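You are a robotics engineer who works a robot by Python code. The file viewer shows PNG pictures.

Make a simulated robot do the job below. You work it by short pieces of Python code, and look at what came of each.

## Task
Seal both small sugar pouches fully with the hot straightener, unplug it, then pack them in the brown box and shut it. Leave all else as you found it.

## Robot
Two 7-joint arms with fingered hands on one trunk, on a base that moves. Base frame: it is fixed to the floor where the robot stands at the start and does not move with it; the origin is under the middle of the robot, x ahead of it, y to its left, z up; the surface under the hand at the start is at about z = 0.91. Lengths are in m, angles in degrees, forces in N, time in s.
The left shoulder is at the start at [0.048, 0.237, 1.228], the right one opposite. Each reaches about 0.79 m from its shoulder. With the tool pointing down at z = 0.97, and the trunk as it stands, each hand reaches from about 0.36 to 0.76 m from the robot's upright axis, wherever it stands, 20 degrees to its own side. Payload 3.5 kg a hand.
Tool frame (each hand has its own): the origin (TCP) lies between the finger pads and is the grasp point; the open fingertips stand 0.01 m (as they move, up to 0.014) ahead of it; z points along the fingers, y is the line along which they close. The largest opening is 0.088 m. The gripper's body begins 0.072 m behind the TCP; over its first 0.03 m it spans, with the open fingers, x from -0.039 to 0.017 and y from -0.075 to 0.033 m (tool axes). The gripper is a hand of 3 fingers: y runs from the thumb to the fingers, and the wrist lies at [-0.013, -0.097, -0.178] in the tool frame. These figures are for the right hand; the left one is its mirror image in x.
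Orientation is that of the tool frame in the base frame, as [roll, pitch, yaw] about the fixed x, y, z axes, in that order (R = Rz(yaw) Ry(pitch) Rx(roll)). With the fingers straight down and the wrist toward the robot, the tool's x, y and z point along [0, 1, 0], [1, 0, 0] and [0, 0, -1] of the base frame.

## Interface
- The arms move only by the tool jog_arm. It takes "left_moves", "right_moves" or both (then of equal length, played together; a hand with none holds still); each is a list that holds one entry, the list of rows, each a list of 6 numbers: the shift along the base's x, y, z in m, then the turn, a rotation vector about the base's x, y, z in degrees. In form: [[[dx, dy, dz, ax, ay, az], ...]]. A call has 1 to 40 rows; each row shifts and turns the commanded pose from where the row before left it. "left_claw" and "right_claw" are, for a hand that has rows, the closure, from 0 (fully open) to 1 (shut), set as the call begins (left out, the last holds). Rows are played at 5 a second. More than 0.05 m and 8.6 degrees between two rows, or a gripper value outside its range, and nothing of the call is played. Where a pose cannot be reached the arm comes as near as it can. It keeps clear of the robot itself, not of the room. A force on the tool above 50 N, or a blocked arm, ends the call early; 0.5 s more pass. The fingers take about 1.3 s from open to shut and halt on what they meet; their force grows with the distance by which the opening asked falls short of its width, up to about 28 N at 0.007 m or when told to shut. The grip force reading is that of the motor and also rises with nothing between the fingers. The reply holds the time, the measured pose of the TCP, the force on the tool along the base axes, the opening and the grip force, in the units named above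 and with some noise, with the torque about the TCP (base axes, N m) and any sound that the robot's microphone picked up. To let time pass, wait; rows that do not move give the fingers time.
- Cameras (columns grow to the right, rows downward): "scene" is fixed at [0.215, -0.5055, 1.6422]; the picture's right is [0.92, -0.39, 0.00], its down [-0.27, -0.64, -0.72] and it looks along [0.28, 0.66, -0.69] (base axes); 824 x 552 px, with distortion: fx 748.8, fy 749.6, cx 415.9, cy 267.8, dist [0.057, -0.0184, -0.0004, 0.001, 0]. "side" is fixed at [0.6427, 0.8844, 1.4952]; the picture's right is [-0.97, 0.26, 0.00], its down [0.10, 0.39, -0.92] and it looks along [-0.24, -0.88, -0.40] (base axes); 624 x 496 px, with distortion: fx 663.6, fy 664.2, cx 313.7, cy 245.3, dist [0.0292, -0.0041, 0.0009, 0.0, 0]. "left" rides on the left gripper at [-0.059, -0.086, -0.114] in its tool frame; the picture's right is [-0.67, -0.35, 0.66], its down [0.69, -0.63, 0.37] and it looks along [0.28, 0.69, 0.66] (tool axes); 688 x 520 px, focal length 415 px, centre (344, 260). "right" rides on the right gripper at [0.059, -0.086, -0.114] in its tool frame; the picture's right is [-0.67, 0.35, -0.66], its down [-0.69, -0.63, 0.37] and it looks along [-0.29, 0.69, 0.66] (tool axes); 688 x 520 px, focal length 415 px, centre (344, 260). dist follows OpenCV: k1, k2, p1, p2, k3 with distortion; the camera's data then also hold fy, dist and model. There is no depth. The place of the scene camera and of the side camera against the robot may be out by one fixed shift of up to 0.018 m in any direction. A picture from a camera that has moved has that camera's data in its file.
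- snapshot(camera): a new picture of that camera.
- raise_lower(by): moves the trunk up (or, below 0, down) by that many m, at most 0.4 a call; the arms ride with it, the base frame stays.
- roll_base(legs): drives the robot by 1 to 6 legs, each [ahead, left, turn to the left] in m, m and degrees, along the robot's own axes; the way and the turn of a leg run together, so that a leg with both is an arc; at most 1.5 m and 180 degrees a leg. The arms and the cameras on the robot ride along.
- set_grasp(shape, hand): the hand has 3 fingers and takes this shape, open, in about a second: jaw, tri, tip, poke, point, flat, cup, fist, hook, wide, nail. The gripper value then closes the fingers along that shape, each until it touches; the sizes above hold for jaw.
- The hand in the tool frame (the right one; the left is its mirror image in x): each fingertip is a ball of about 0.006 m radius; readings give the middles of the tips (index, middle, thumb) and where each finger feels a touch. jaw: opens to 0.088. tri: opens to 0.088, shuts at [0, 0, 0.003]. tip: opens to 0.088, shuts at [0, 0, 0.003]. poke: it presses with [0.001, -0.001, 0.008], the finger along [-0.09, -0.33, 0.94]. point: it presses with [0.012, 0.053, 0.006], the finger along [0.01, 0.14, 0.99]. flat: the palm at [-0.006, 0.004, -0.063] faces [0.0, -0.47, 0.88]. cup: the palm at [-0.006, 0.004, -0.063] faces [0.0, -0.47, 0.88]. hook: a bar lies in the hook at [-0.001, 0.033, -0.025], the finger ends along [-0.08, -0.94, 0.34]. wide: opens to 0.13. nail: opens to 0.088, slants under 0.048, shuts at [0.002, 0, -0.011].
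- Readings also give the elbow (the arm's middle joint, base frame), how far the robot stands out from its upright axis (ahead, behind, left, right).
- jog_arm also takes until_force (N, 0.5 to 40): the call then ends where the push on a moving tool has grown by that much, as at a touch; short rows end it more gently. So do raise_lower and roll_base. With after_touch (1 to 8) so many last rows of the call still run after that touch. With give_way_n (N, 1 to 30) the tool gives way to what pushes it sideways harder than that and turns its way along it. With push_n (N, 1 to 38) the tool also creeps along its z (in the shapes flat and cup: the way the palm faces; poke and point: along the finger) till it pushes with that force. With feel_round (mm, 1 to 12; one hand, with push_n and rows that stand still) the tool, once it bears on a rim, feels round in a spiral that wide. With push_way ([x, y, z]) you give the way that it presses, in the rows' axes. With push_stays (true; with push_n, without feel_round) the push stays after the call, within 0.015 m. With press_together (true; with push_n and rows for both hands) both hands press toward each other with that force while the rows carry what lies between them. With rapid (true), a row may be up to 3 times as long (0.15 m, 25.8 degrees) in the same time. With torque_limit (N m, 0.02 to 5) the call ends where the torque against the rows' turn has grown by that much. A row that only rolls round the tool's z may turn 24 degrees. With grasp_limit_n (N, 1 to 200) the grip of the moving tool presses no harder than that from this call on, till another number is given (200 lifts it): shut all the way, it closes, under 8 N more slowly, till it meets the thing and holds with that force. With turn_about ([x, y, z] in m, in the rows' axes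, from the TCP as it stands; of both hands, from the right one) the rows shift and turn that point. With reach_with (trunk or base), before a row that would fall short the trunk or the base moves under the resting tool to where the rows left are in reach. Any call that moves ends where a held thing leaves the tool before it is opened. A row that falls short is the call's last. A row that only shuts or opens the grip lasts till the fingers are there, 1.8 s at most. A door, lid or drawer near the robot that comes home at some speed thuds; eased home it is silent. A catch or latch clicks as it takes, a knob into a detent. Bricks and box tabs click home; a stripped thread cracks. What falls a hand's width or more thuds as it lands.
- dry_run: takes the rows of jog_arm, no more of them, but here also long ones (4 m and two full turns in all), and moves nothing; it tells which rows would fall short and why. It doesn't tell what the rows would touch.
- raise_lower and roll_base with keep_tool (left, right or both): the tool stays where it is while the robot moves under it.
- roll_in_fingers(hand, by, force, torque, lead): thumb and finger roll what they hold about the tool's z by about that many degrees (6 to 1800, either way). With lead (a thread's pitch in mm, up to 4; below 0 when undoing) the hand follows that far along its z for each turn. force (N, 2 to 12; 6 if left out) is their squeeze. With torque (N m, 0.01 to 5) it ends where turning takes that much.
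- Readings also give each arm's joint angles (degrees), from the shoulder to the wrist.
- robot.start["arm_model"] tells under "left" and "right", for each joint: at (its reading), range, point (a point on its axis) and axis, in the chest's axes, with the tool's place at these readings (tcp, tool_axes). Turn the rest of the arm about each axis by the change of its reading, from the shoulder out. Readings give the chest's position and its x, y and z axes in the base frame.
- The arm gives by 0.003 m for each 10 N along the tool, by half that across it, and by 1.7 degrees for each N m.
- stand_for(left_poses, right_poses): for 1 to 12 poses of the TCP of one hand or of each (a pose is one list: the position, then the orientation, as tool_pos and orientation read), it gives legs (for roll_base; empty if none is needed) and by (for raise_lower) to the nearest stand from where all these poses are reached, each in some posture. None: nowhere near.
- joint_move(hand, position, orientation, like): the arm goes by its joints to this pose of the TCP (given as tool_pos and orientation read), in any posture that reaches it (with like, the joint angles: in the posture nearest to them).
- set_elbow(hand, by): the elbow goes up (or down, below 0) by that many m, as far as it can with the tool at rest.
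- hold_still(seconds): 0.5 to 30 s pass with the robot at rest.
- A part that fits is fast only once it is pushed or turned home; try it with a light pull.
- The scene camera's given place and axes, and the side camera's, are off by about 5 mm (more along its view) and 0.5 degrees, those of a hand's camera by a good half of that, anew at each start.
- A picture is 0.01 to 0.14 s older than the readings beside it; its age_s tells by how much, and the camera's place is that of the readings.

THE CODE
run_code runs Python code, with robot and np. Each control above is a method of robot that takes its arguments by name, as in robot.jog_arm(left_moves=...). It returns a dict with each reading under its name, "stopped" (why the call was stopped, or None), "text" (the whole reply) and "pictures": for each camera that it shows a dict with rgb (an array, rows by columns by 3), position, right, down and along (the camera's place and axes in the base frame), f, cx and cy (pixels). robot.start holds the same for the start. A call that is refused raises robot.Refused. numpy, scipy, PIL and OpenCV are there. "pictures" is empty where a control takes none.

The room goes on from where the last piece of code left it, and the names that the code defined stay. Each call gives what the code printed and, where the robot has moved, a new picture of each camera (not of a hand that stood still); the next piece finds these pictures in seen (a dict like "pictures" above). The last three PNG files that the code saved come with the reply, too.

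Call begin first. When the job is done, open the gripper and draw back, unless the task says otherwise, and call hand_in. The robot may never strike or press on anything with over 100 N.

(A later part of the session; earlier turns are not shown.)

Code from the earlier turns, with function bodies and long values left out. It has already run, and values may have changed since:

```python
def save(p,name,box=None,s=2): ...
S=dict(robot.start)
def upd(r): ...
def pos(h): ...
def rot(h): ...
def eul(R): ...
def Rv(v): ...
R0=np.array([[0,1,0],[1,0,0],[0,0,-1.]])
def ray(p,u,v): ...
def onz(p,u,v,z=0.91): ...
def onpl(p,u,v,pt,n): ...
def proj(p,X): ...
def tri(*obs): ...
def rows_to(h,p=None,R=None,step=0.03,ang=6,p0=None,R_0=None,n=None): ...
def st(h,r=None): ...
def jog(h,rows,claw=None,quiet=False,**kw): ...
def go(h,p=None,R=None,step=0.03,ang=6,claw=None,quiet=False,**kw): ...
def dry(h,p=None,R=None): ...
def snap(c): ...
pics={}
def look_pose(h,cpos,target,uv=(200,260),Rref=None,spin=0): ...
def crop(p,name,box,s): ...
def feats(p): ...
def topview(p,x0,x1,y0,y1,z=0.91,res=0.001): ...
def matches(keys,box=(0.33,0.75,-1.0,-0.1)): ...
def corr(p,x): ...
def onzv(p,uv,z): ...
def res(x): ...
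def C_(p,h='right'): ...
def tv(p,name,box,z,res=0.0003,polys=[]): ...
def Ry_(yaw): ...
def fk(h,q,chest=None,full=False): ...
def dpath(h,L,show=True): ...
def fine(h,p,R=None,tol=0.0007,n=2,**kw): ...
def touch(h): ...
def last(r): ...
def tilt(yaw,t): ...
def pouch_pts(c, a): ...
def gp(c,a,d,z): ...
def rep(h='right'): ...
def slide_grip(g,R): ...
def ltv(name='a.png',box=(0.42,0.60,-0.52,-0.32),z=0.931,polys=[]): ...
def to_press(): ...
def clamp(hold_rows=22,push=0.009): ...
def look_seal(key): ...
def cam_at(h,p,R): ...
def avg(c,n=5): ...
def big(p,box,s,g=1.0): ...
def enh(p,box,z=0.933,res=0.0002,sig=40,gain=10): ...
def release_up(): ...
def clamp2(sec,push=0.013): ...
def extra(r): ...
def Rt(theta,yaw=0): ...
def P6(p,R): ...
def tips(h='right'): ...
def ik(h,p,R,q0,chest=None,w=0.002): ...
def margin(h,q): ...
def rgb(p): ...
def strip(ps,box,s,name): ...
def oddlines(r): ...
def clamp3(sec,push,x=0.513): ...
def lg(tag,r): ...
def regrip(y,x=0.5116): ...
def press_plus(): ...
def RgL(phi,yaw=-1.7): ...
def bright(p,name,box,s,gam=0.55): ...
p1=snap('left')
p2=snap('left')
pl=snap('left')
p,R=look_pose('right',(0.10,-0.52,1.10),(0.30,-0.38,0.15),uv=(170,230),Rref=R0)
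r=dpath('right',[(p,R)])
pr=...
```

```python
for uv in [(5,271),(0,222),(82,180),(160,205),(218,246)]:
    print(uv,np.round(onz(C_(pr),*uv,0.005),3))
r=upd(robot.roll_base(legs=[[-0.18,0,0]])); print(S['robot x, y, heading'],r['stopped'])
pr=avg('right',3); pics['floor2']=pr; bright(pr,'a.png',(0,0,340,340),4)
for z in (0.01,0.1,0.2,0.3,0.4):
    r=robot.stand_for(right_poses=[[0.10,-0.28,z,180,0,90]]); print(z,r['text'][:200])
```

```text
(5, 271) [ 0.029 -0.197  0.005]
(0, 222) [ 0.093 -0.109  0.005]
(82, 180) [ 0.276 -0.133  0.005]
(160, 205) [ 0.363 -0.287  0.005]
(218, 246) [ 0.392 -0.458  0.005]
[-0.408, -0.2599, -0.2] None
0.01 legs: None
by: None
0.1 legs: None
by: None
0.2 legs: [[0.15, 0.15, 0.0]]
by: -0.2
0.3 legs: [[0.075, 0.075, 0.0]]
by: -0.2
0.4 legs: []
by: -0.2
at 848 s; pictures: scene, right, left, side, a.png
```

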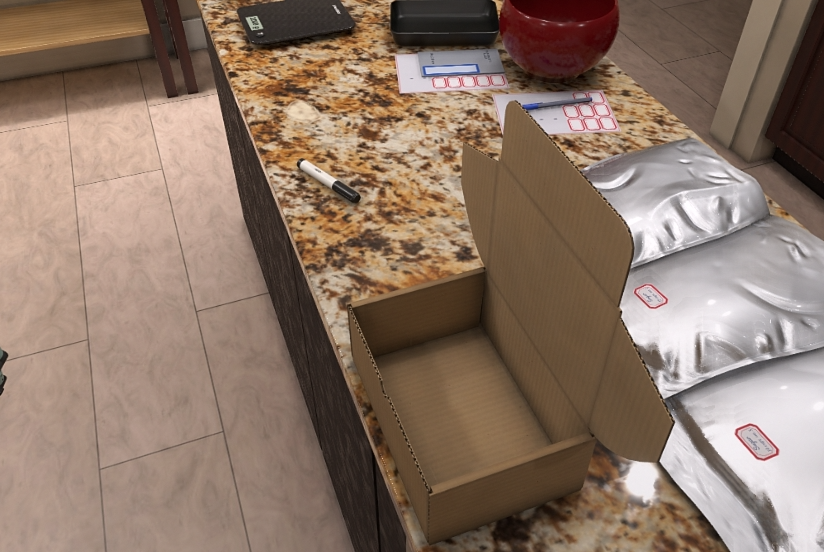

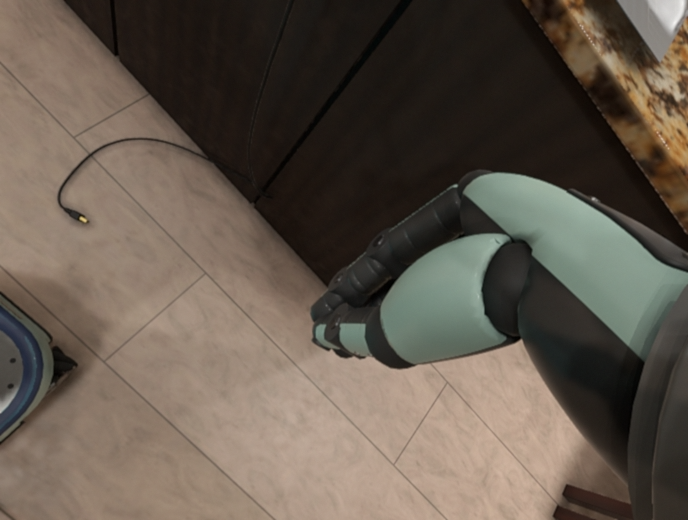

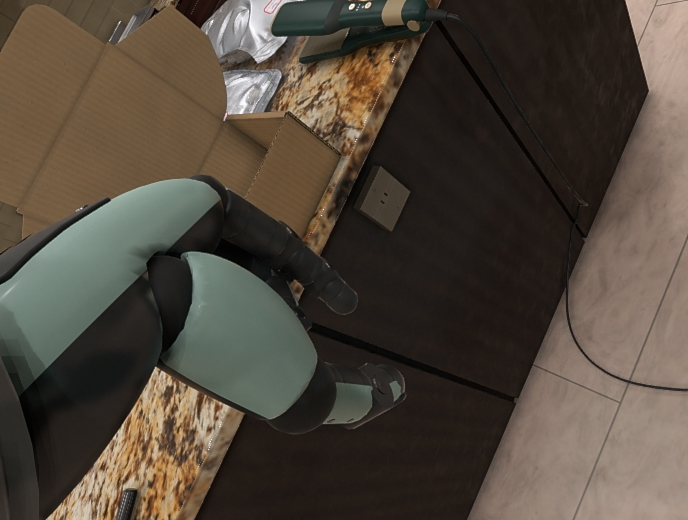

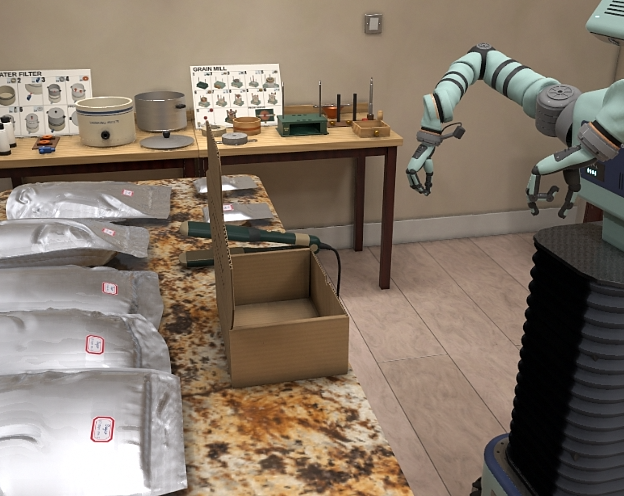

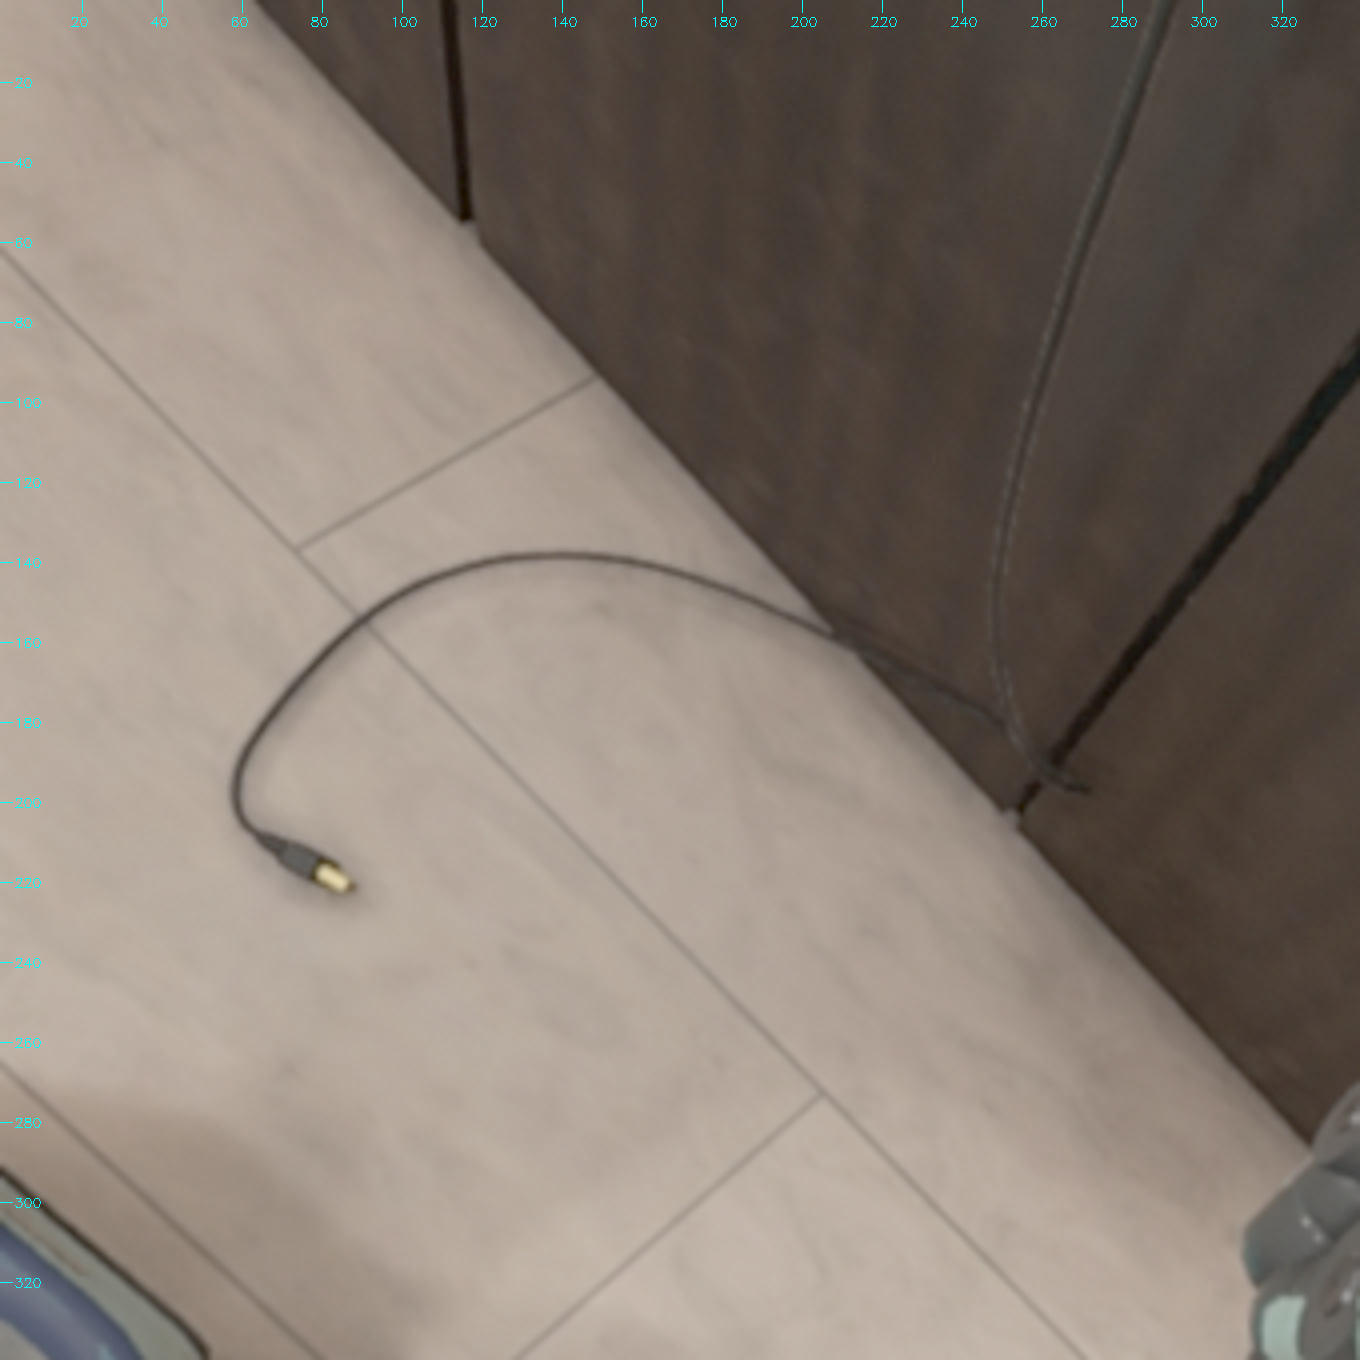

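```python
print('base corner',np.round(onz(C_(pr),76,365,0.03),3),np.round(onz(C_(pr),50,336,0.05),3),S['robot x, y, heading'])
print('plug',np.round(onz(C_(pr),88,221,0.005),3),np.round(onz(C_(pr),59,200,0.005),3),np.round(onz(C_(pr),85,160,0.005),3),np.round(onz(C_(pr),120,140,0.005),3))
def chest_at(x,y,hd,dz=0):
    bx,by,bh=S['robot x, y, heading']; cp=np.array(S['chest position']); cA=np.array(S['chest axes']).T
    Rz=Rv([0,0,hd-bh]); return np.array([x,y,0])+Rz@(cp-[bx,by,0])+[0,0,dz],Rz@cA
PA=[([0.44,-0.10,1.2],Rt(12,0)),([0.445,-0.12,1.2],Rt(0,90)),([0.447,-0.14,1.06],Rt(0,90)),([0.447,-0.08,1.03],Rt(-25,90)),([0.447,-0.04,0.98],Rt(-45,90))]
PB=[([0.44,-0.0,1.2],Rt(12,0)),([0.445,0.02,1.2],Rt(5,90)),([0.447,0.02,1.06],Rt(10,90)),([0.447,-0.06,1.01],Rt(28,90))]
for stand in [(-0.10,0.22,0,0),(-0.04,0.22,0,0),(-0.04,0.22,0,0.07),(-0.06,0.24,-20,0.05)]:
    ch=chest_at(*stand); print(stand)
    for PP in (PA,PB):
        q=[100,80,-65,115,110,-95,85]
        for P_,R_ in PP:
            q,e1,e2=ik('right',P_,R_,q,ch); pts=fk('right',q,ch,full=True)[2]
            print('  ',np.round(q),round(e1,3),round(e2,1),round(margin('right',q)),np.round(pts[3],2),np.round(pts[5],2))
```

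```text
base corner [-0.196 -0.446  0.03 ] [-0.184 -0.369  0.05 ] [-0.408, -0.2599, -0.2]
plug [ 0.04  -0.219  0.005] [ 0.031 -0.144  0.005] [ 0.137 -0.103  0.005] [ 0.233 -0.11   0.005]
(-0.1, 0.22, 0, 0)
   [ 97.  91. -60. 106. 105. -83.  67.] 0.0 0.0 38 [ 0.09 -0.27  1.26] [ 0.31 -0.11  1.35]
   [  89.   61.  -27.   53.  163. -148.   -4.] 0.009 5.7 1 [ 0.21 -0.2   1.21] [ 0.44 -0.21  1.37]
   [  69.   58.  -17.   57.  154. -144.  -16.] 0.0 0.0 10 [ 0.2  -0.21  1.12] [ 0.46 -0.24  1.24]
   [  71.   52.  -28.   75.  138. -144.   -1.] 0.0 0.0 20 [ 0.22 -0.19  1.11] [ 0.46 -0.09  1.23]
   [  73.   45.  -42.   79.  126. -147.   10.] 0.0 0.0 17 [ 0.24 -0.15  1.1 ] [0.46 0.02 1.17]
   [104.  78. -62. 110. 102. -94.  87.] 0.0 0.0 34 [ 0.15 -0.24  1.27] [ 0.31 -0.01  1.35]
   [  91.   53.  -31.   62.  159. -131.   -1.] 0.0 0.0 5 [ 0.23 -0.16  1.2 ] [ 0.46 -0.09  1.37]
   [  67.   49.  -20.   75.  143. -117.  -14.] 0.0 0.0 21 [ 0.21 -0.18  1.09] [ 0.46 -0.11  1.22]
   [  55.   49.   -9.   61.  156. -123.  -31.] 0.0 0.0 8 [ 0.18 -0.2   1.05] [ 0.46 -0.23  1.12]
(-0.04, 0.22, 0, 0)
   [ 99. 102. -60. 119. 109. -83.  71.] 0.0 0.0 25 [ 0.1  -0.29  1.27] [ 0.31 -0.11  1.35]
   [  77.   74.  -23.   78.  163. -132.   -4.] 0.014 8.5 1 [ 0.21 -0.25  1.19] [ 0.43 -0.21  1.37]
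   [  57.   70.  -17.   78.  159. -131.  -17.] 0.0 0.0 5 [ 0.2  -0.26  1.12] [ 0.46 -0.24  1.24]
   [  66.   64.  -32.   94.  142. -133.    1.] 0.0 0.0 22 [ 0.24 -0.24  1.12] [ 0.46 -0.09  1.23]
   [  72.   55.  -49.   98.  132. -140.   17.] 0.0 0.0 24 [ 0.27 -0.19  1.12] [0.46 0.02 1.17]
   [106.  86. -61. 123. 108. -97.  94.] 0.0 0.0 21 [ 0.17 -0.25  1.28] [ 0.31 -0.01  1.35]
   [  83.   61.  -27.   82.  161. -124.    6.] 0.0 0.0 3 [ 0.27 -0.2   1.18] [ 0.46 -0.09  1.37]
   [  57.   54.  -15.   93.  145. -113.   -7.] 0.0 0.0 19 [ 0.24 -0.22  1.07] [ 0.46 -0.11  1.22]
   [  41.   52.   -1.   81.  157. -118.  -25.] 0.0 0.0 7 [ 0.19 -0.23  1.02] [ 0.46 -0.23  1.12]
(-0.04, 0.22, 0, 0.07)
   [ 92. 104. -66. 126.  95. -71.  74.] 0.0 0.0 18 [ 0.09 -0.29  1.33] [ 0.31 -0.11  1.35]
   [  67.   72.  -21.   80.  163. -131.   -9.] 0.004 2.5 1 [ 0.21 -0.26  1.23] [ 0.45 -0.21  1.38]
   [  47.   65.  -13.   80.  149. -126.  -24.] 0.0 0.0 15 [ 0.19 -0.26  1.14] [ 0.46 -0.24  1.24]
   [  55.   59.  -28.   95.  130. -128.   -5.] 0.0 0.0 34 [ 0.23 -0.23  1.14] [ 0.46 -0.09  1.23]
   [  62.   50.  -45.   97.  118. -136.   11.] 0.0 0.0 28 [ 0.26 -0.19  1.13] [0.46 0.02 1.17]
   [ 97.  87. -63. 130.  95. -91.  98.] 0.0 0.0 14 [ 0.17 -0.26  1.32] [ 0.31 -0.01  1.35]
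   [  72.   60.  -24.   90.  153. -116.   -1.] 0.0 0.0 11 [ 0.26 -0.22  1.21] [ 0.46 -0.09  1.37]
   [  49.   52.  -17.   94.  137. -107.  -16.] 0.0 0.0 27 [ 0.22 -0.22  1.1 ] [ 0.46 -0.11  1.22]
   [  37.   49.   -4.   78.  152. -114.  -36.] 0.0 0.0 12 [ 0.18 -0.23  1.06] [ 0.46 -0.23  1.12]
(-0.06, 0.24, -20, 0.05)
   [ 95.  66. -60. 101.  95. -77.  63.] 0.0 0.0 43 [ 0.07 -0.26  1.28] [ 0.31 -0.11  1.35]
   [ 107.   29.  -30.   12.  155. -157.  -24.] 0.001 0.3 7 [ 0.2  -0.11  1.3 ] [ 0.46 -0.22  1.38]
   [  85.   31.  -26.   32.  139. -139.  -37.] 0.0 0.0 25 [ 0.19 -0.16  1.19] [ 0.46 -0.24  1.24]
   [  81.   28.  -37.   59.  121. -133.  -21.] 0.0 0.0 31 [ 0.19 -0.15  1.15] [ 0.46 -0.09  1.23]
   [  80.   19.  -49.   62.  106. -133.  -12.] 0.0 0.0 31 [ 0.2  -0.11  1.13] [0.46 0.02 1.17]
   [102.  56. -64. 105.  92. -85.  82.] 0.0 0.0 39 [ 0.12 -0.22  1.29] [ 0.31 -0.01  1.35]
   [  96.   27.  -31.   49.  151. -132.  -12.] 0.0 0.0 13 [ 0.21 -0.13  1.23] [ 0.46 -0.09  1.37]
   [  76.   24.  -27.   58.  136. -120.  -25.] 0.0 0.0 28 [ 0.19 -0.14  1.13] [ 0.46 -0.11  1.22]
   [  76.   24.  -17.   28.  149. -132.  -45.] 0.0 0.0 15 [ 0.19 -0.14  1.13] [ 0.46 -0.23  1.12]
at 848 s; pictures: none, as the robot has not moved
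```

```python
def drive_to(x,y,hd=0,**kw):
    bx,by,bh=S['robot x, y, heading']; d=Rv([0,0,-bh])[:2,:2]@np.array([x-bx,y-by])
    r=upd(robot.roll_base(legs=[[float(d[0]),float(d[1]),float(hd-bh)]],**kw)); print('base',S['robot x, y, heading'],r['stopped'],[l for l in oddlines(r)]); return r
go('right',[0.06,-0.60,1.06],Rt(20),quiet=True)
upd(robot.set_grasp(shape='jaw',hand='left')); jog('left',[[0]*6]*2,claw=0.9,quiet=True)
drive_to(-0.25,-0.38)
st('right'); st('left')
Y=-0.599; XE=0.356
PK=[([0.28,Y,0.99],Rt(55)),([0.32,Y,0.9355],Rt(61)),([XE+0.026,Y,0.9355],Rt(61)),([XE+0.035,Y,0.97],Rt(55)),([0.42,Y,1.01],Rt(38)),([0.44,Y,1.065],Rt(12)),([0.41,Y,1.19],Rt(12))]
r=dpath('right',PK)
```

```text
base [-0.2515, -0.3776, -0.2] None []
right pos [ 0.22   -0.7201  1.0603] ori [160.2, -0.2, 90.3] F [-0.3, -0.1, 0.4] T [-0.01, -0.02, 0.0] gap 0.0001 grip 10.0 t 855.2 stop None
left pos [ 0.1766 -0.1028  1.1184] ori [-179.6, -0.2, 59.9] F [-0.5, 0.1, -0.3] T [0.0, -0.03, 0.03] gap 0.0082 grip 0.2 t 855.2 stop None
11 every row is in reach
at 855 s; pictures: scene, right, left, side
```

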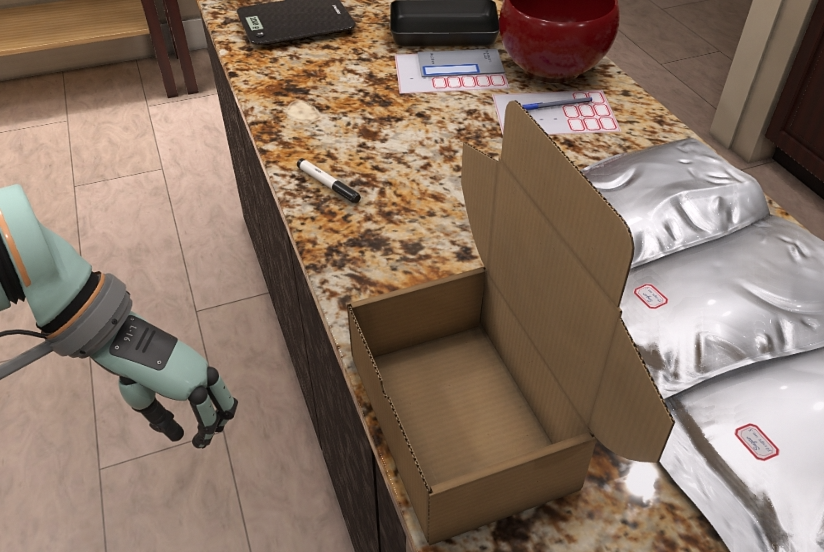

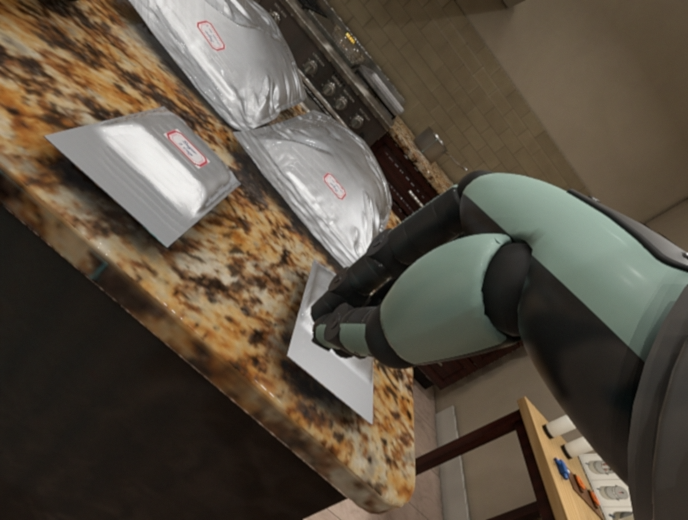

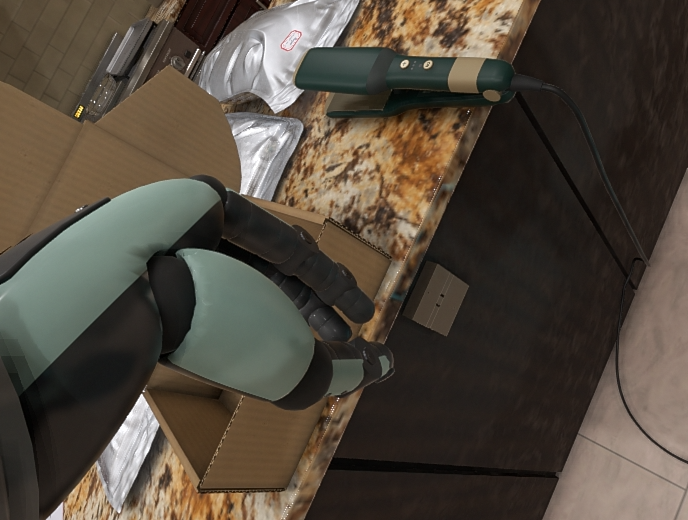

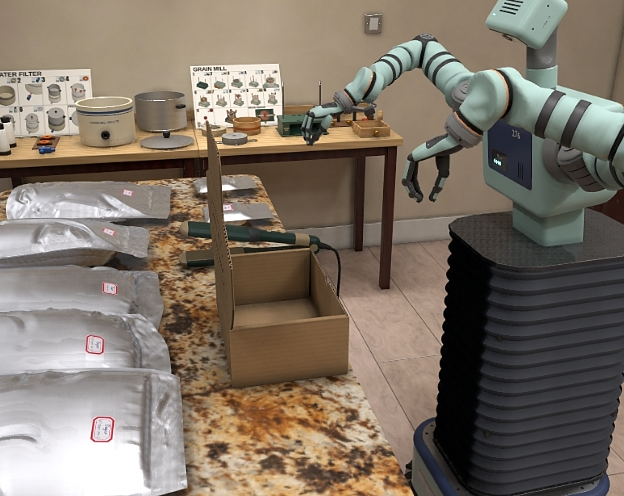

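```python
jog('right',[[0]*6]*2,claw=0.79,grasp_limit_n=200,quiet=True)
go('right',*PK[0],quiet=True); go('right',*PK[1],step=0.015); fine('right',*PK[1])
pr=snap('right')
print(tips('right'))
r=go('right',*PK[2],step=0.005,until_force=2)
print(tips('right')); save(snap('right'),'a.png')
```

```text
right pos [ 0.3228 -0.5978  0.9334] ori [119.1, 0.1, 90.1] F [-0.8, 0.1, 0.0] T [0.02, 0.01, 0.01] gap 0.0188 grip 0.0 t 860.3 stop None
right pos [ 0.3189 -0.5996  0.9364] ori [118.9, -0.3, 89.5] F [0.2, -0.2, -0.8] T [0.0, 0.0, 0.01] gap 0.0188 grip 0.0 t 861.2 stop None
[[ 0.3286 -0.5943  0.9475]
 [ 0.3285 -0.61    0.9475]
 [ 0.3126 -0.5996  0.9213]]
right pos [ 0.3843 -0.5976  0.9337] ori [119.1, 0.2, 90.1] F [-0.6, -0.1, 0.1] T [0.06, -0.03, -0.01] gap 0.0188 grip 0.1 t 864.2 stop None
[[ 0.394  -0.5921  0.9448]
 [ 0.3941 -0.6078  0.9449]
 [ 0.378  -0.5978  0.9187]]
at 864 s; pictures: scene, right, side, a.png
```

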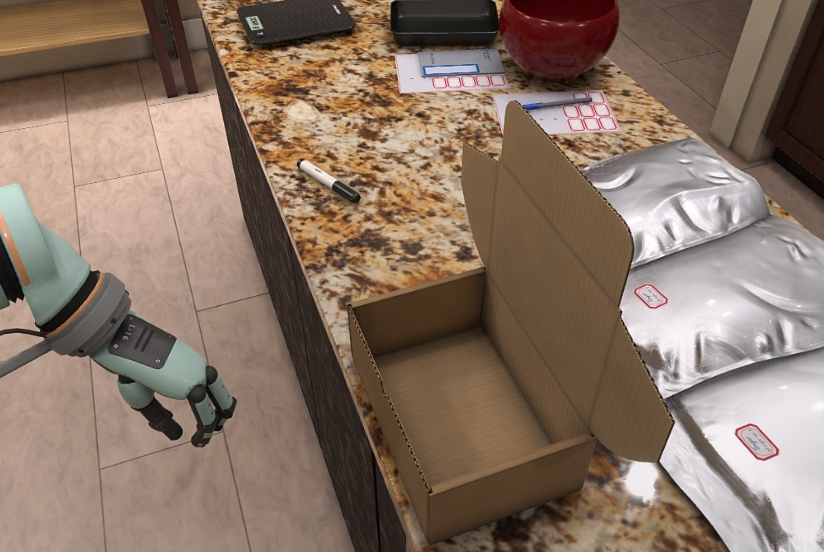

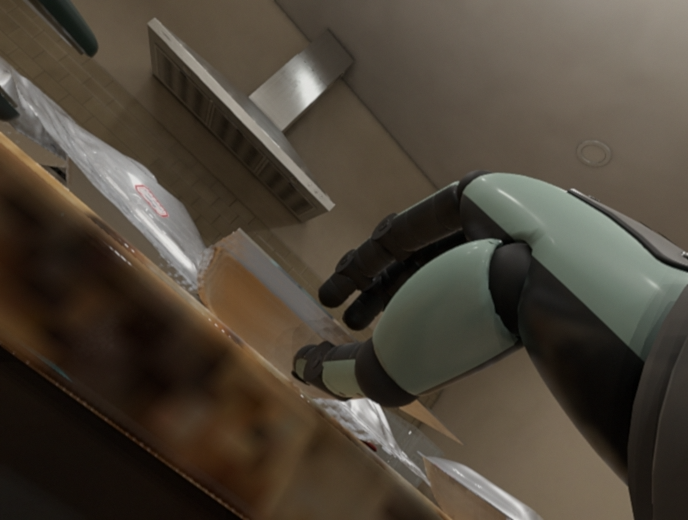

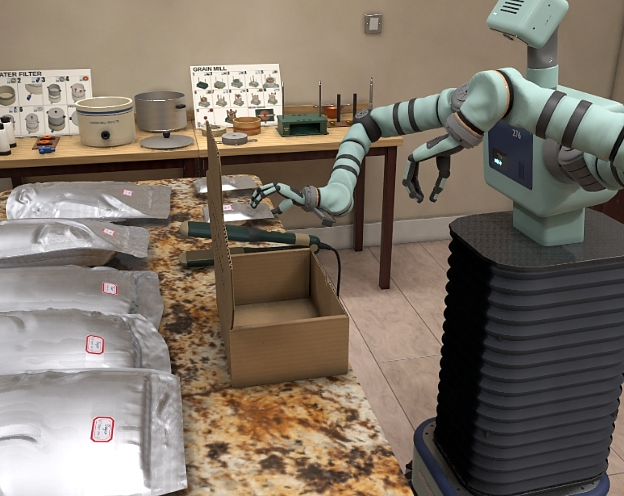

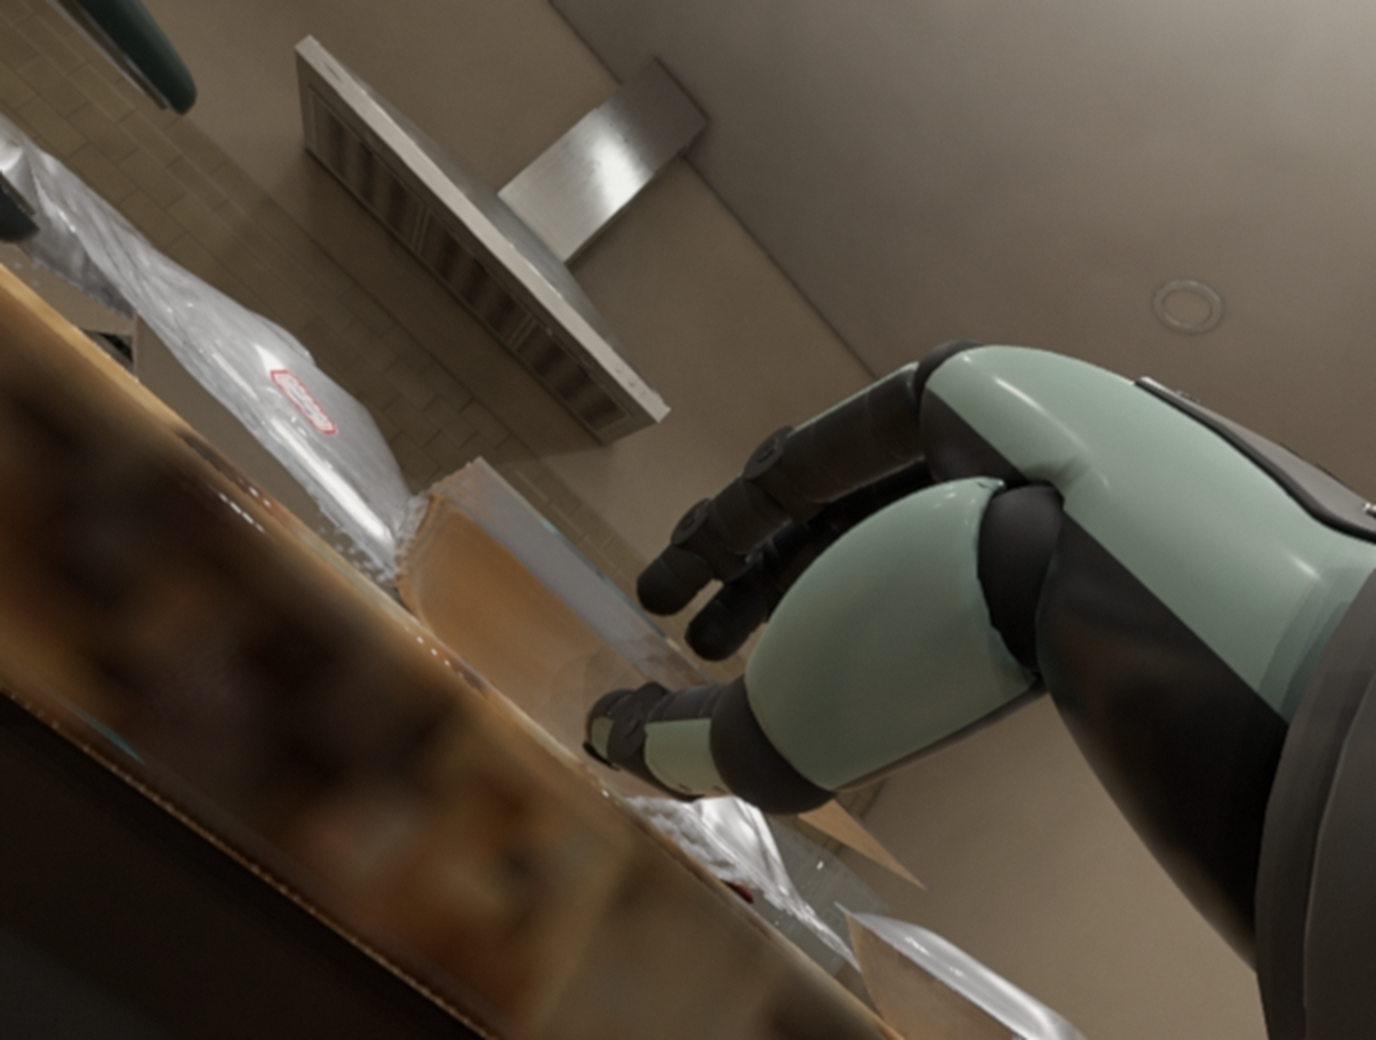

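```python
r=jog('right',[[0,0,0.0005,0,0,0]]*4+[[0]*6]*2,claw=1.0,grasp_limit_n=24); print(S['right_touch'])
for P_,R_ in [([XE+0.032,Y,0.967],Rt(55)),([0.415,Y,1.01],Rt(38)),([0.44,Y,1.045],Rt(22)),([0.44,Y,1.075],Rt(12))]:
    r=go('right',P_,R_,step=0.008,ang=3); print('   ',S['right_touch'],oddlines(r))
    if r['stopped']: break
```

```text
right pos [ 0.3833 -0.5997  0.9386] ori [118.2, 0.1, 90.4] F [0.9, 0.1, 3.4] T [0.0, -0.41, 0.08] gap 0.0048 grip 24.6 t 866.6 stop None
[[0.0039, 0.0016, 0.0045], [-0.0074, 0.0032, 0.0079], [0.0004, -0.0117, -0.0219]]
right pos [ 0.3864 -0.5984  0.9646] ori [125.5, -0.2, 89.6] F [0.9, 0.1, -1.3] T [0.02, -0.1, 0.0] gap 0.0039 grip 24.6 t 867.9 stop None
    [[0.0049, -0.0011, 0.0028], [-0.0074, -0.0009, 0.0045], [-0.0005, -0.0039, 0.0002]] []
right pos [ 0.4156 -0.6002  1.011 ] ori [142.3, 0.2, 90.1] F [0.0, 0.0, -1.4] T [0.01, 0.0, -0.02] gap 0.0011 grip 24.1 t 869.7 stop None
    [[0.005, -0.0024, 0.0023], [-0.008, -0.0018, 0.0023], [0.0002, -0.0045, 0.0011]] []
right pos [ 0.4414 -0.5994  1.0436] ori [158.0, 0.0, 90.4] F [-0.2, -0.2, -1.4] T [-0.01, 0.03, 0.02] gap 0.0009 grip 24.0 t 871.4 stop None
    [[0.0052, -0.0022, 0.0002], [-0.0082, -0.002, 0.0004], [-0.0002, -0.0025, 0.0022]] []
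right pos [ 0.4404 -0.5982  1.076 ] ori [168.1, -0.2, 89.5] F [0.7, -0.7, -1.9] T [-0.01, 0.0, 0.0] gap 0.0009 grip 23.8 t 872.7 stop None
    [[0.0051, -0.002, 0.0022], [-0.0082, -0.0022, 0.0005], [0.0003, -0.0038, 0.0023]] []
at 873 s; pictures: scene, right, side
```

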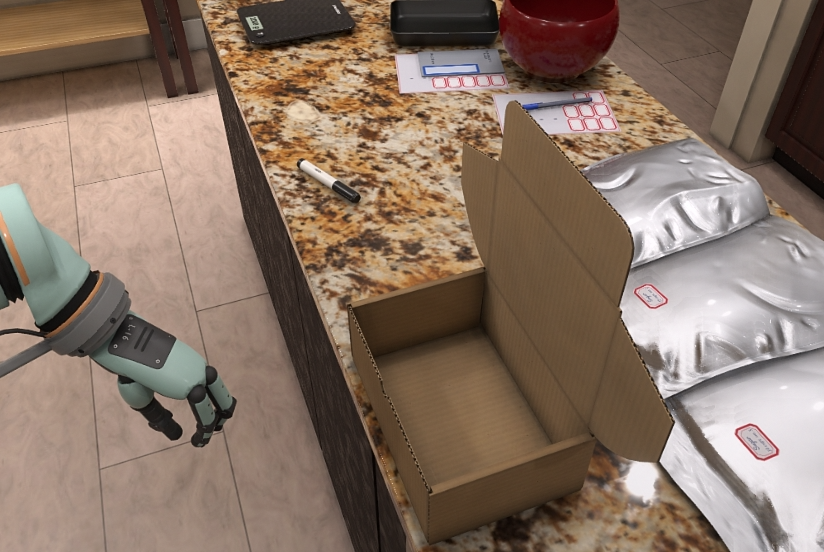

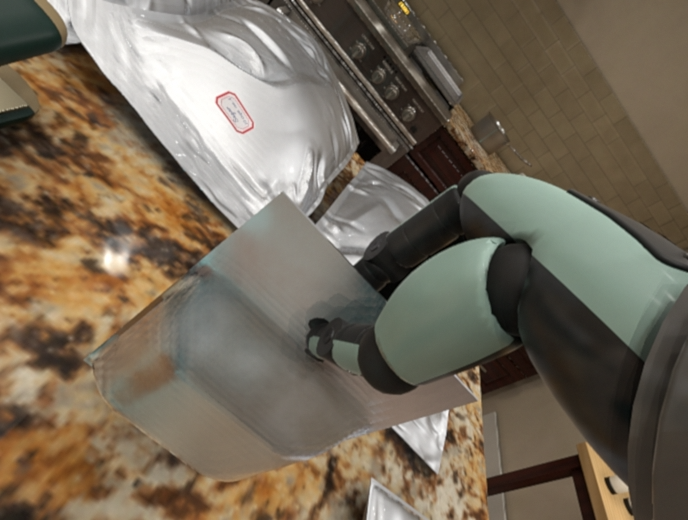

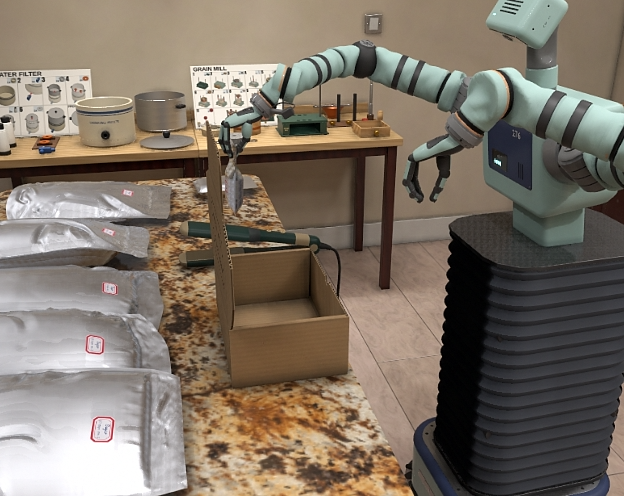

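```python
r=upd(robot.raise_lower(by=0.07)); st('right')
go('right',[0.43,-0.60,1.19],Rt(8),step=0.015)
drive_to(-0.25,0.18); st('right'); print(S['right_touch'])
```

```text
right pos [ 0.441  -0.5981  1.1455] ori [168.0, 0.0, 89.6] F [-0.5, 0.2, -2.1] T [0.0, -0.02, 0.02] gap 0.0009 grip 23.8 t 874.2 stop None
right pos [ 0.4288 -0.5995  1.1906] ori [172.1, -0.1, 90.1] F [-0.8, 0.3, -2.6] T [0.0, -0.02, 0.01] gap 0.0008 grip 23.6 t 875.5 stop None
base [-0.2464, 0.1766, 0.3] None []
right pos [ 0.4312 -0.0387  1.1914] ori [172.0, -0.1, 90.6] F [-0.4, 0.3, -1.2] T [0.04, 0.0, 0.01] gap 0.0008 grip 24.0 t 879.1 stop None
[[0.0053, -0.0019, 0.0015], [-0.0081, -0.0018, 0.0013], [-0.0004, -0.0034, -0.0001]]
at 879 s; pictures: scene, right, left, side
```

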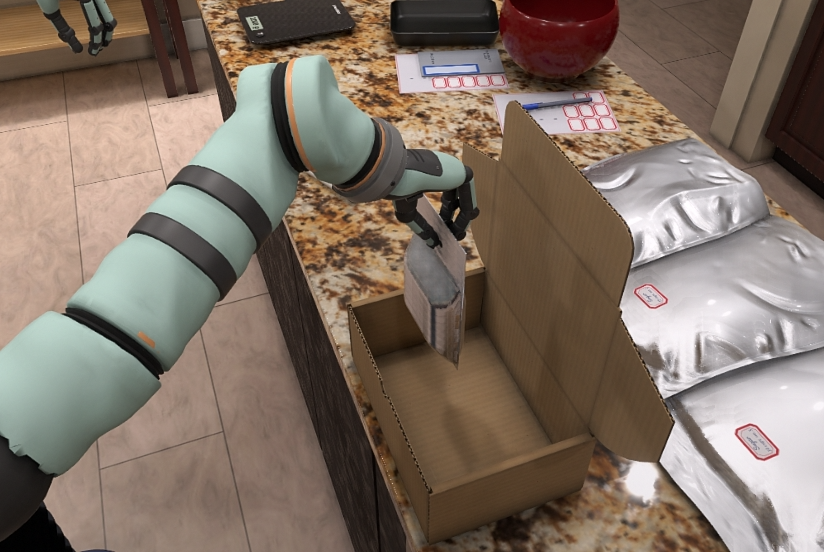

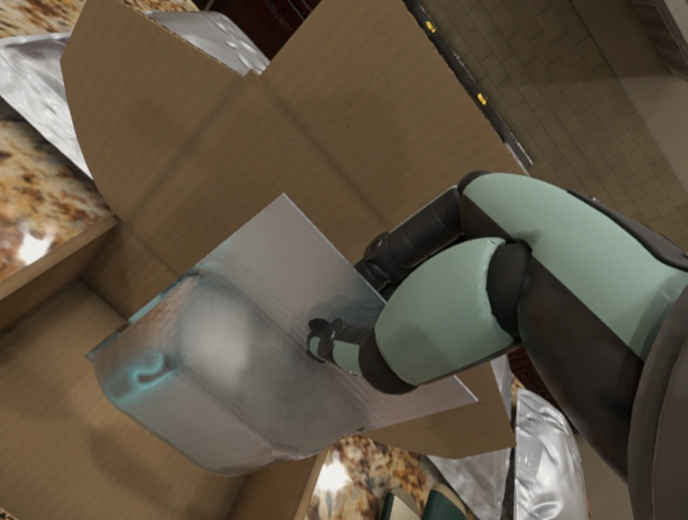

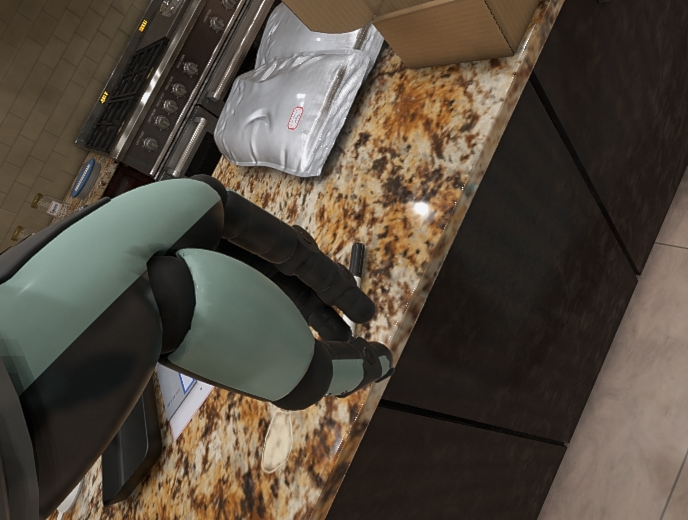

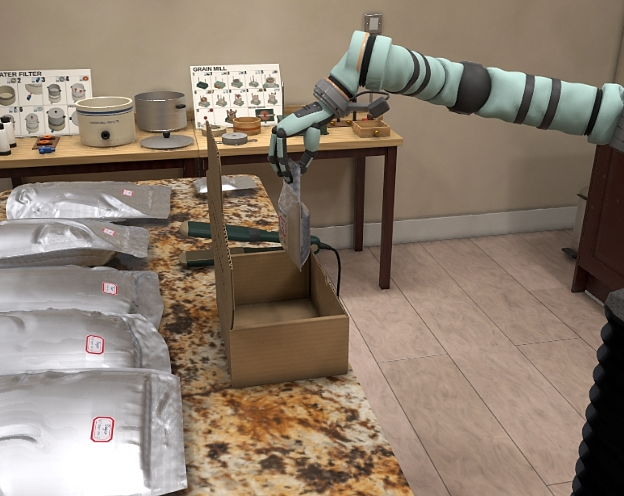

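```python
drive_to(-0.05,0.175,0,keep_tool='right'); st('right'); print(S['right_joint angles'])
PA=[([0.435,-0.08,1.18],Rt(0,45)),([0.445,-0.11,1.165],Rt(0,87.5)),([0.446,-0.14,1.06],Rt(0,87.5)),([0.447,-0.08,1.03],Rt(-25,87.5)),([0.449,-0.04,0.98],Rt(-45,87.5))]
r=dpath('right',PA)
```

```text
base [-0.0492, 0.1736, -0.1] None []
right pos [ 0.4346 -0.039   1.192 ] ori [172.0, -0.1, 90.8] F [0.3, -0.5, -2.0] T [0.01, 0.03, -0.03] gap 0.0001 grip 23.6 t 883.7 stop None
[89.2, 79.5, -60.0, 123.5, 97.2, -93.4, 95.3]
11 every row is in reach
at 884 s; pictures: scene, right, left, side
```

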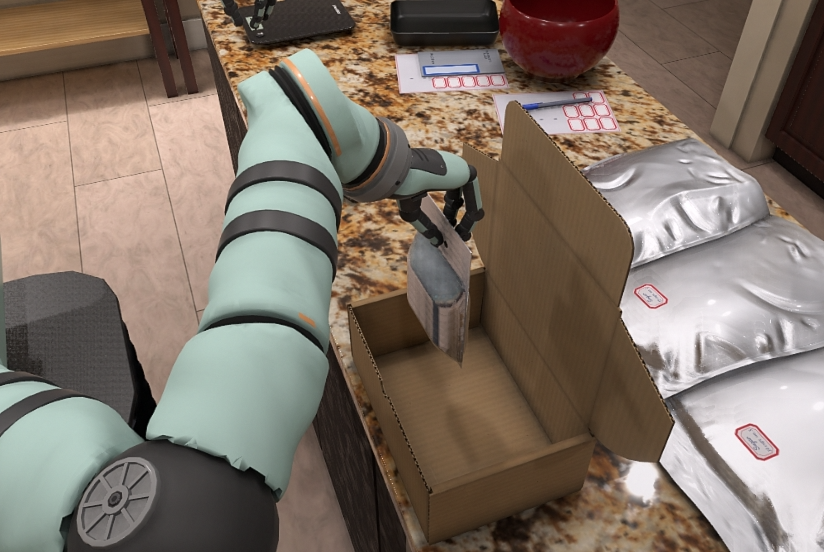

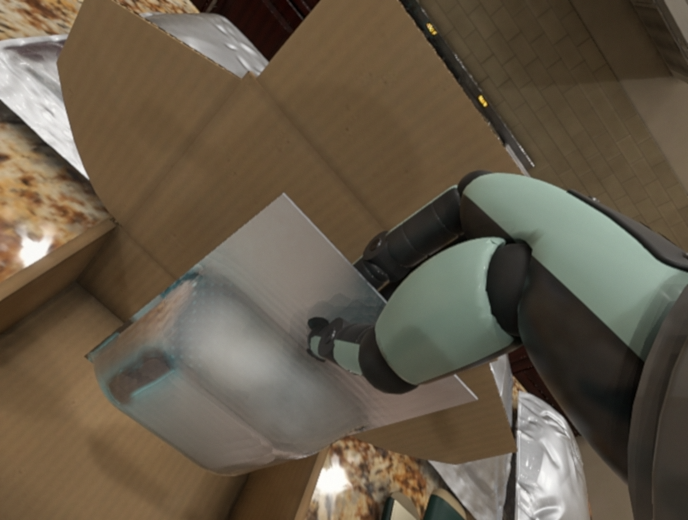

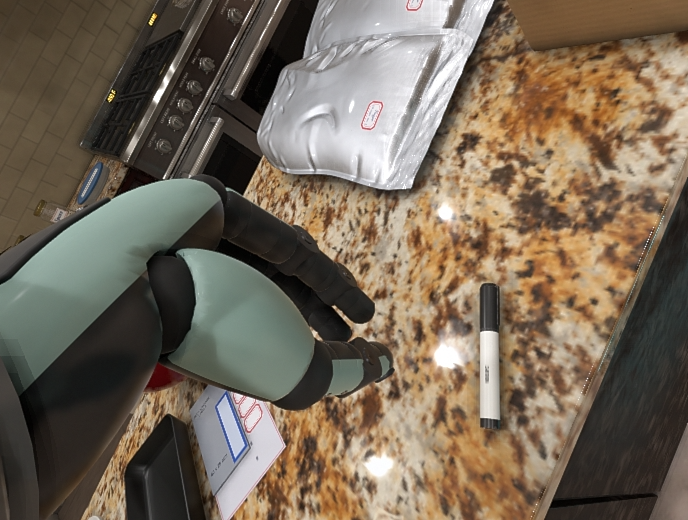

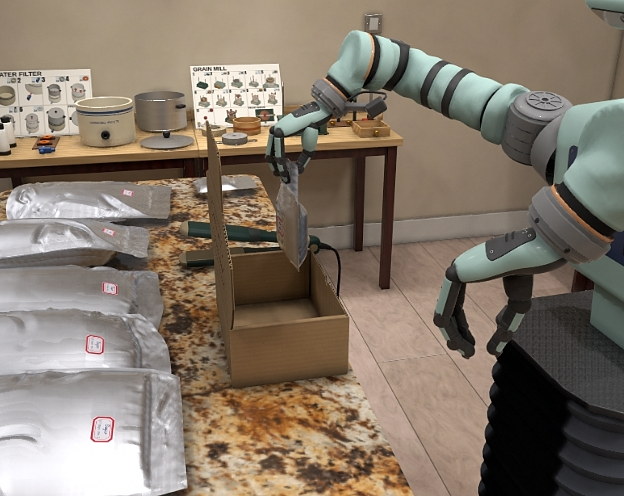

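```python
go('right',[0.43,-0.08,1.18],Rt(0,45),step=0.012,ang=4)
go('right',[0.44,-0.11,1.165],Rt(-5,87.5),step=0.012,ang=3)
print(S['right_joint angles'],S['right_touch'])
crop(snap('side'),'a.png',(170,20,400,400),3)
```

```text
right pos [ 0.4272 -0.0799  1.1791] ori [179.8, -0.3, 135.0] F [-0.1, -0.1, -1.6] T [0.0, -0.02, 0.01] gap 0.0002 grip 23.7 t 887.1 stop None
right pos [ 0.4419 -0.1099  1.1634] ori [-174.8, 0.0, 177.4] F [-0.4, -0.1, -1.4] T [0.04, 0.0, -0.01] gap 0.0003 grip 23.6 t 890.4 stop None
[76.5, 72.0, -47.9, 82.7, 154.5, -110.2, -18.9] [[0.005, -0.0031, 0.0012], [-0.0087, -0.0014, 0.0018], [0.0001, -0.0029, 0.0012]]
at 890 s; pictures: scene, right, side, a.png
```

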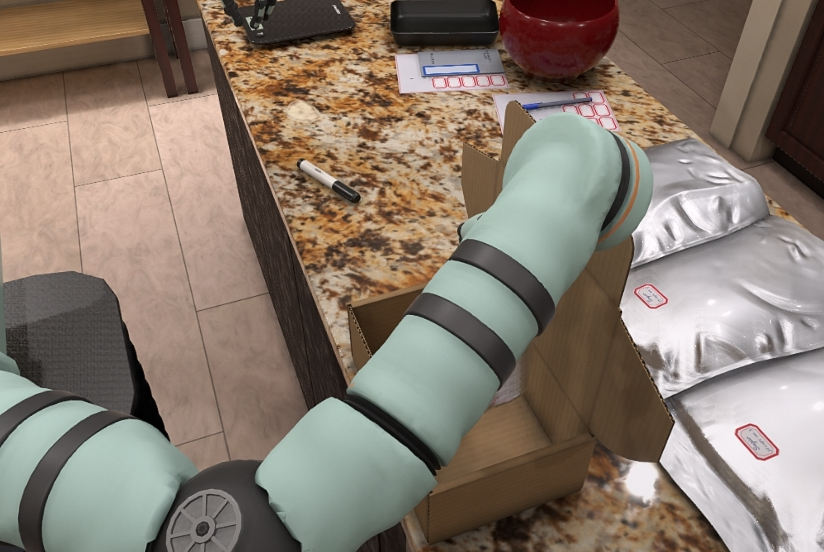

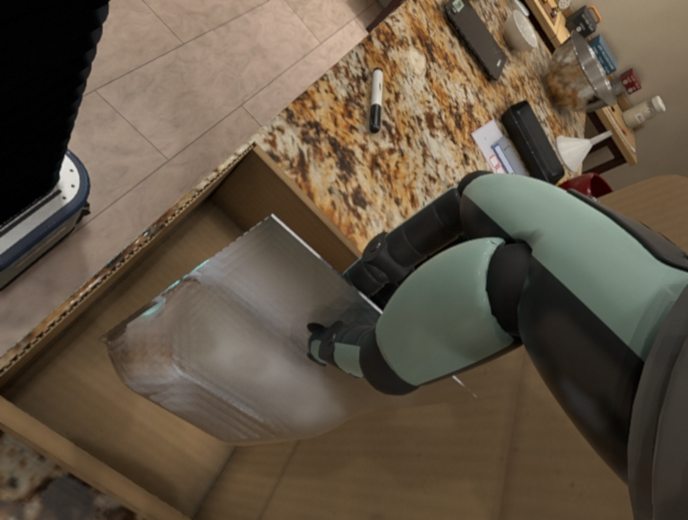

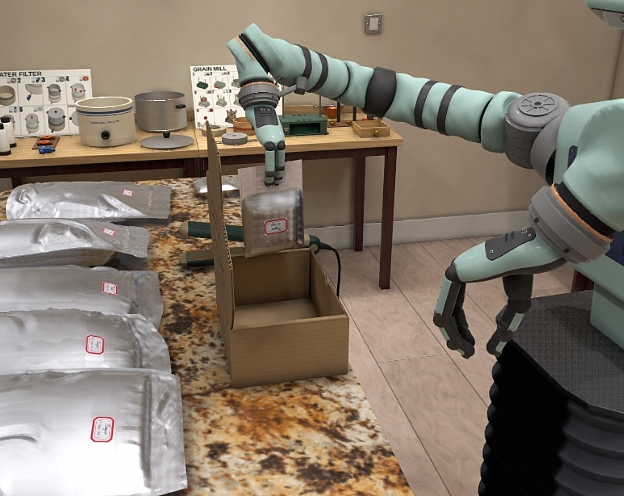

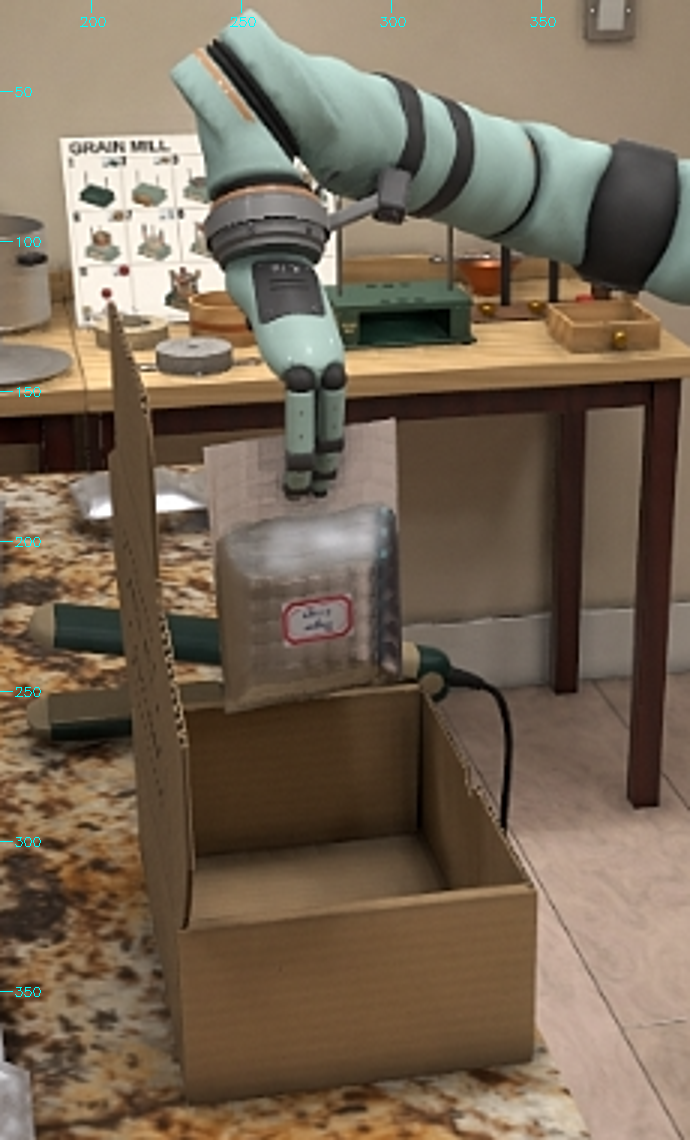

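```python
ps=snap('side'); pr=snap('right')
def ony(p,u,v,y):
    o,d=ray(p,u,v); return o+d*(y-o[1])/d[1]
print('tips(px)',np.round(ony(ps,272,184,-0.108),3),tips('right')[:2].mean(0))
for n,uv,y in [('wrist',(226.3,44.5),-0.19),('wrist',(226.3,44.5),-0.16),('bl',(244.3,257),-0.115),('br',(303,246),-0.115),('tl',(237.5,168.5),-0.108),('tr',(301.3,159),-0.108),('lidtop',(206,121.5),-0.18),('FR',(310,248.5),-0.182),('FL',(348,314.5),0.071),('BL',(231,329),0.064)]:
    print(n,np.round(ony(ps,*uv,y),3))
```

```text
tips(px) [ 0.445 -0.108  1.16 ] [ 0.444  -0.1084  1.1617]
wrist [ 0.495 -0.19   1.366]
wrist [ 0.499 -0.16   1.37 ]
bl [ 0.494 -0.115  1.035]
br [ 0.393 -0.115  1.043]
tl [ 0.499 -0.108  1.19 ]
tr [ 0.396 -0.108  1.198]
lidtop [ 0.535 -0.18   1.25 ]
FR [ 0.363 -0.182  1.007]
FL [0.372 0.071 1.01 ]
BL [0.544 0.064 1.008]
at 890 s; pictures: none, as the robot has not moved
```

```python
r=go('right',[0.446,-0.135,1.12],Rt(-5,87.5),step=0.01,until_force=2.5)
if not r['stopped']: r=go('right',[0.446,-0.135,1.048],Rt(-8,87.5),step=0.006,until_force=2.5)
crop(snap('side'),'a.png',(170,60,400,400),3)
```

```text
right pos [ 0.4461 -0.1359  1.1217] ori [-175.0, 0.0, 177.8] F [0.5, -0.1, -3.0] T [0.01, -0.03, -0.01] gap 0.0008 grip 24.0 t 892.9 stop None
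right pos [ 0.4463 -0.1326  1.0489] ori [-172.2, 0.2, 177.4] F [0.1, -1.6, -1.4] T [0.01, -0.01, 0.01] gap 0.0009 grip 23.9 t 896.4 stop None
at 896 s; pictures: scene, right, side, a.png
```

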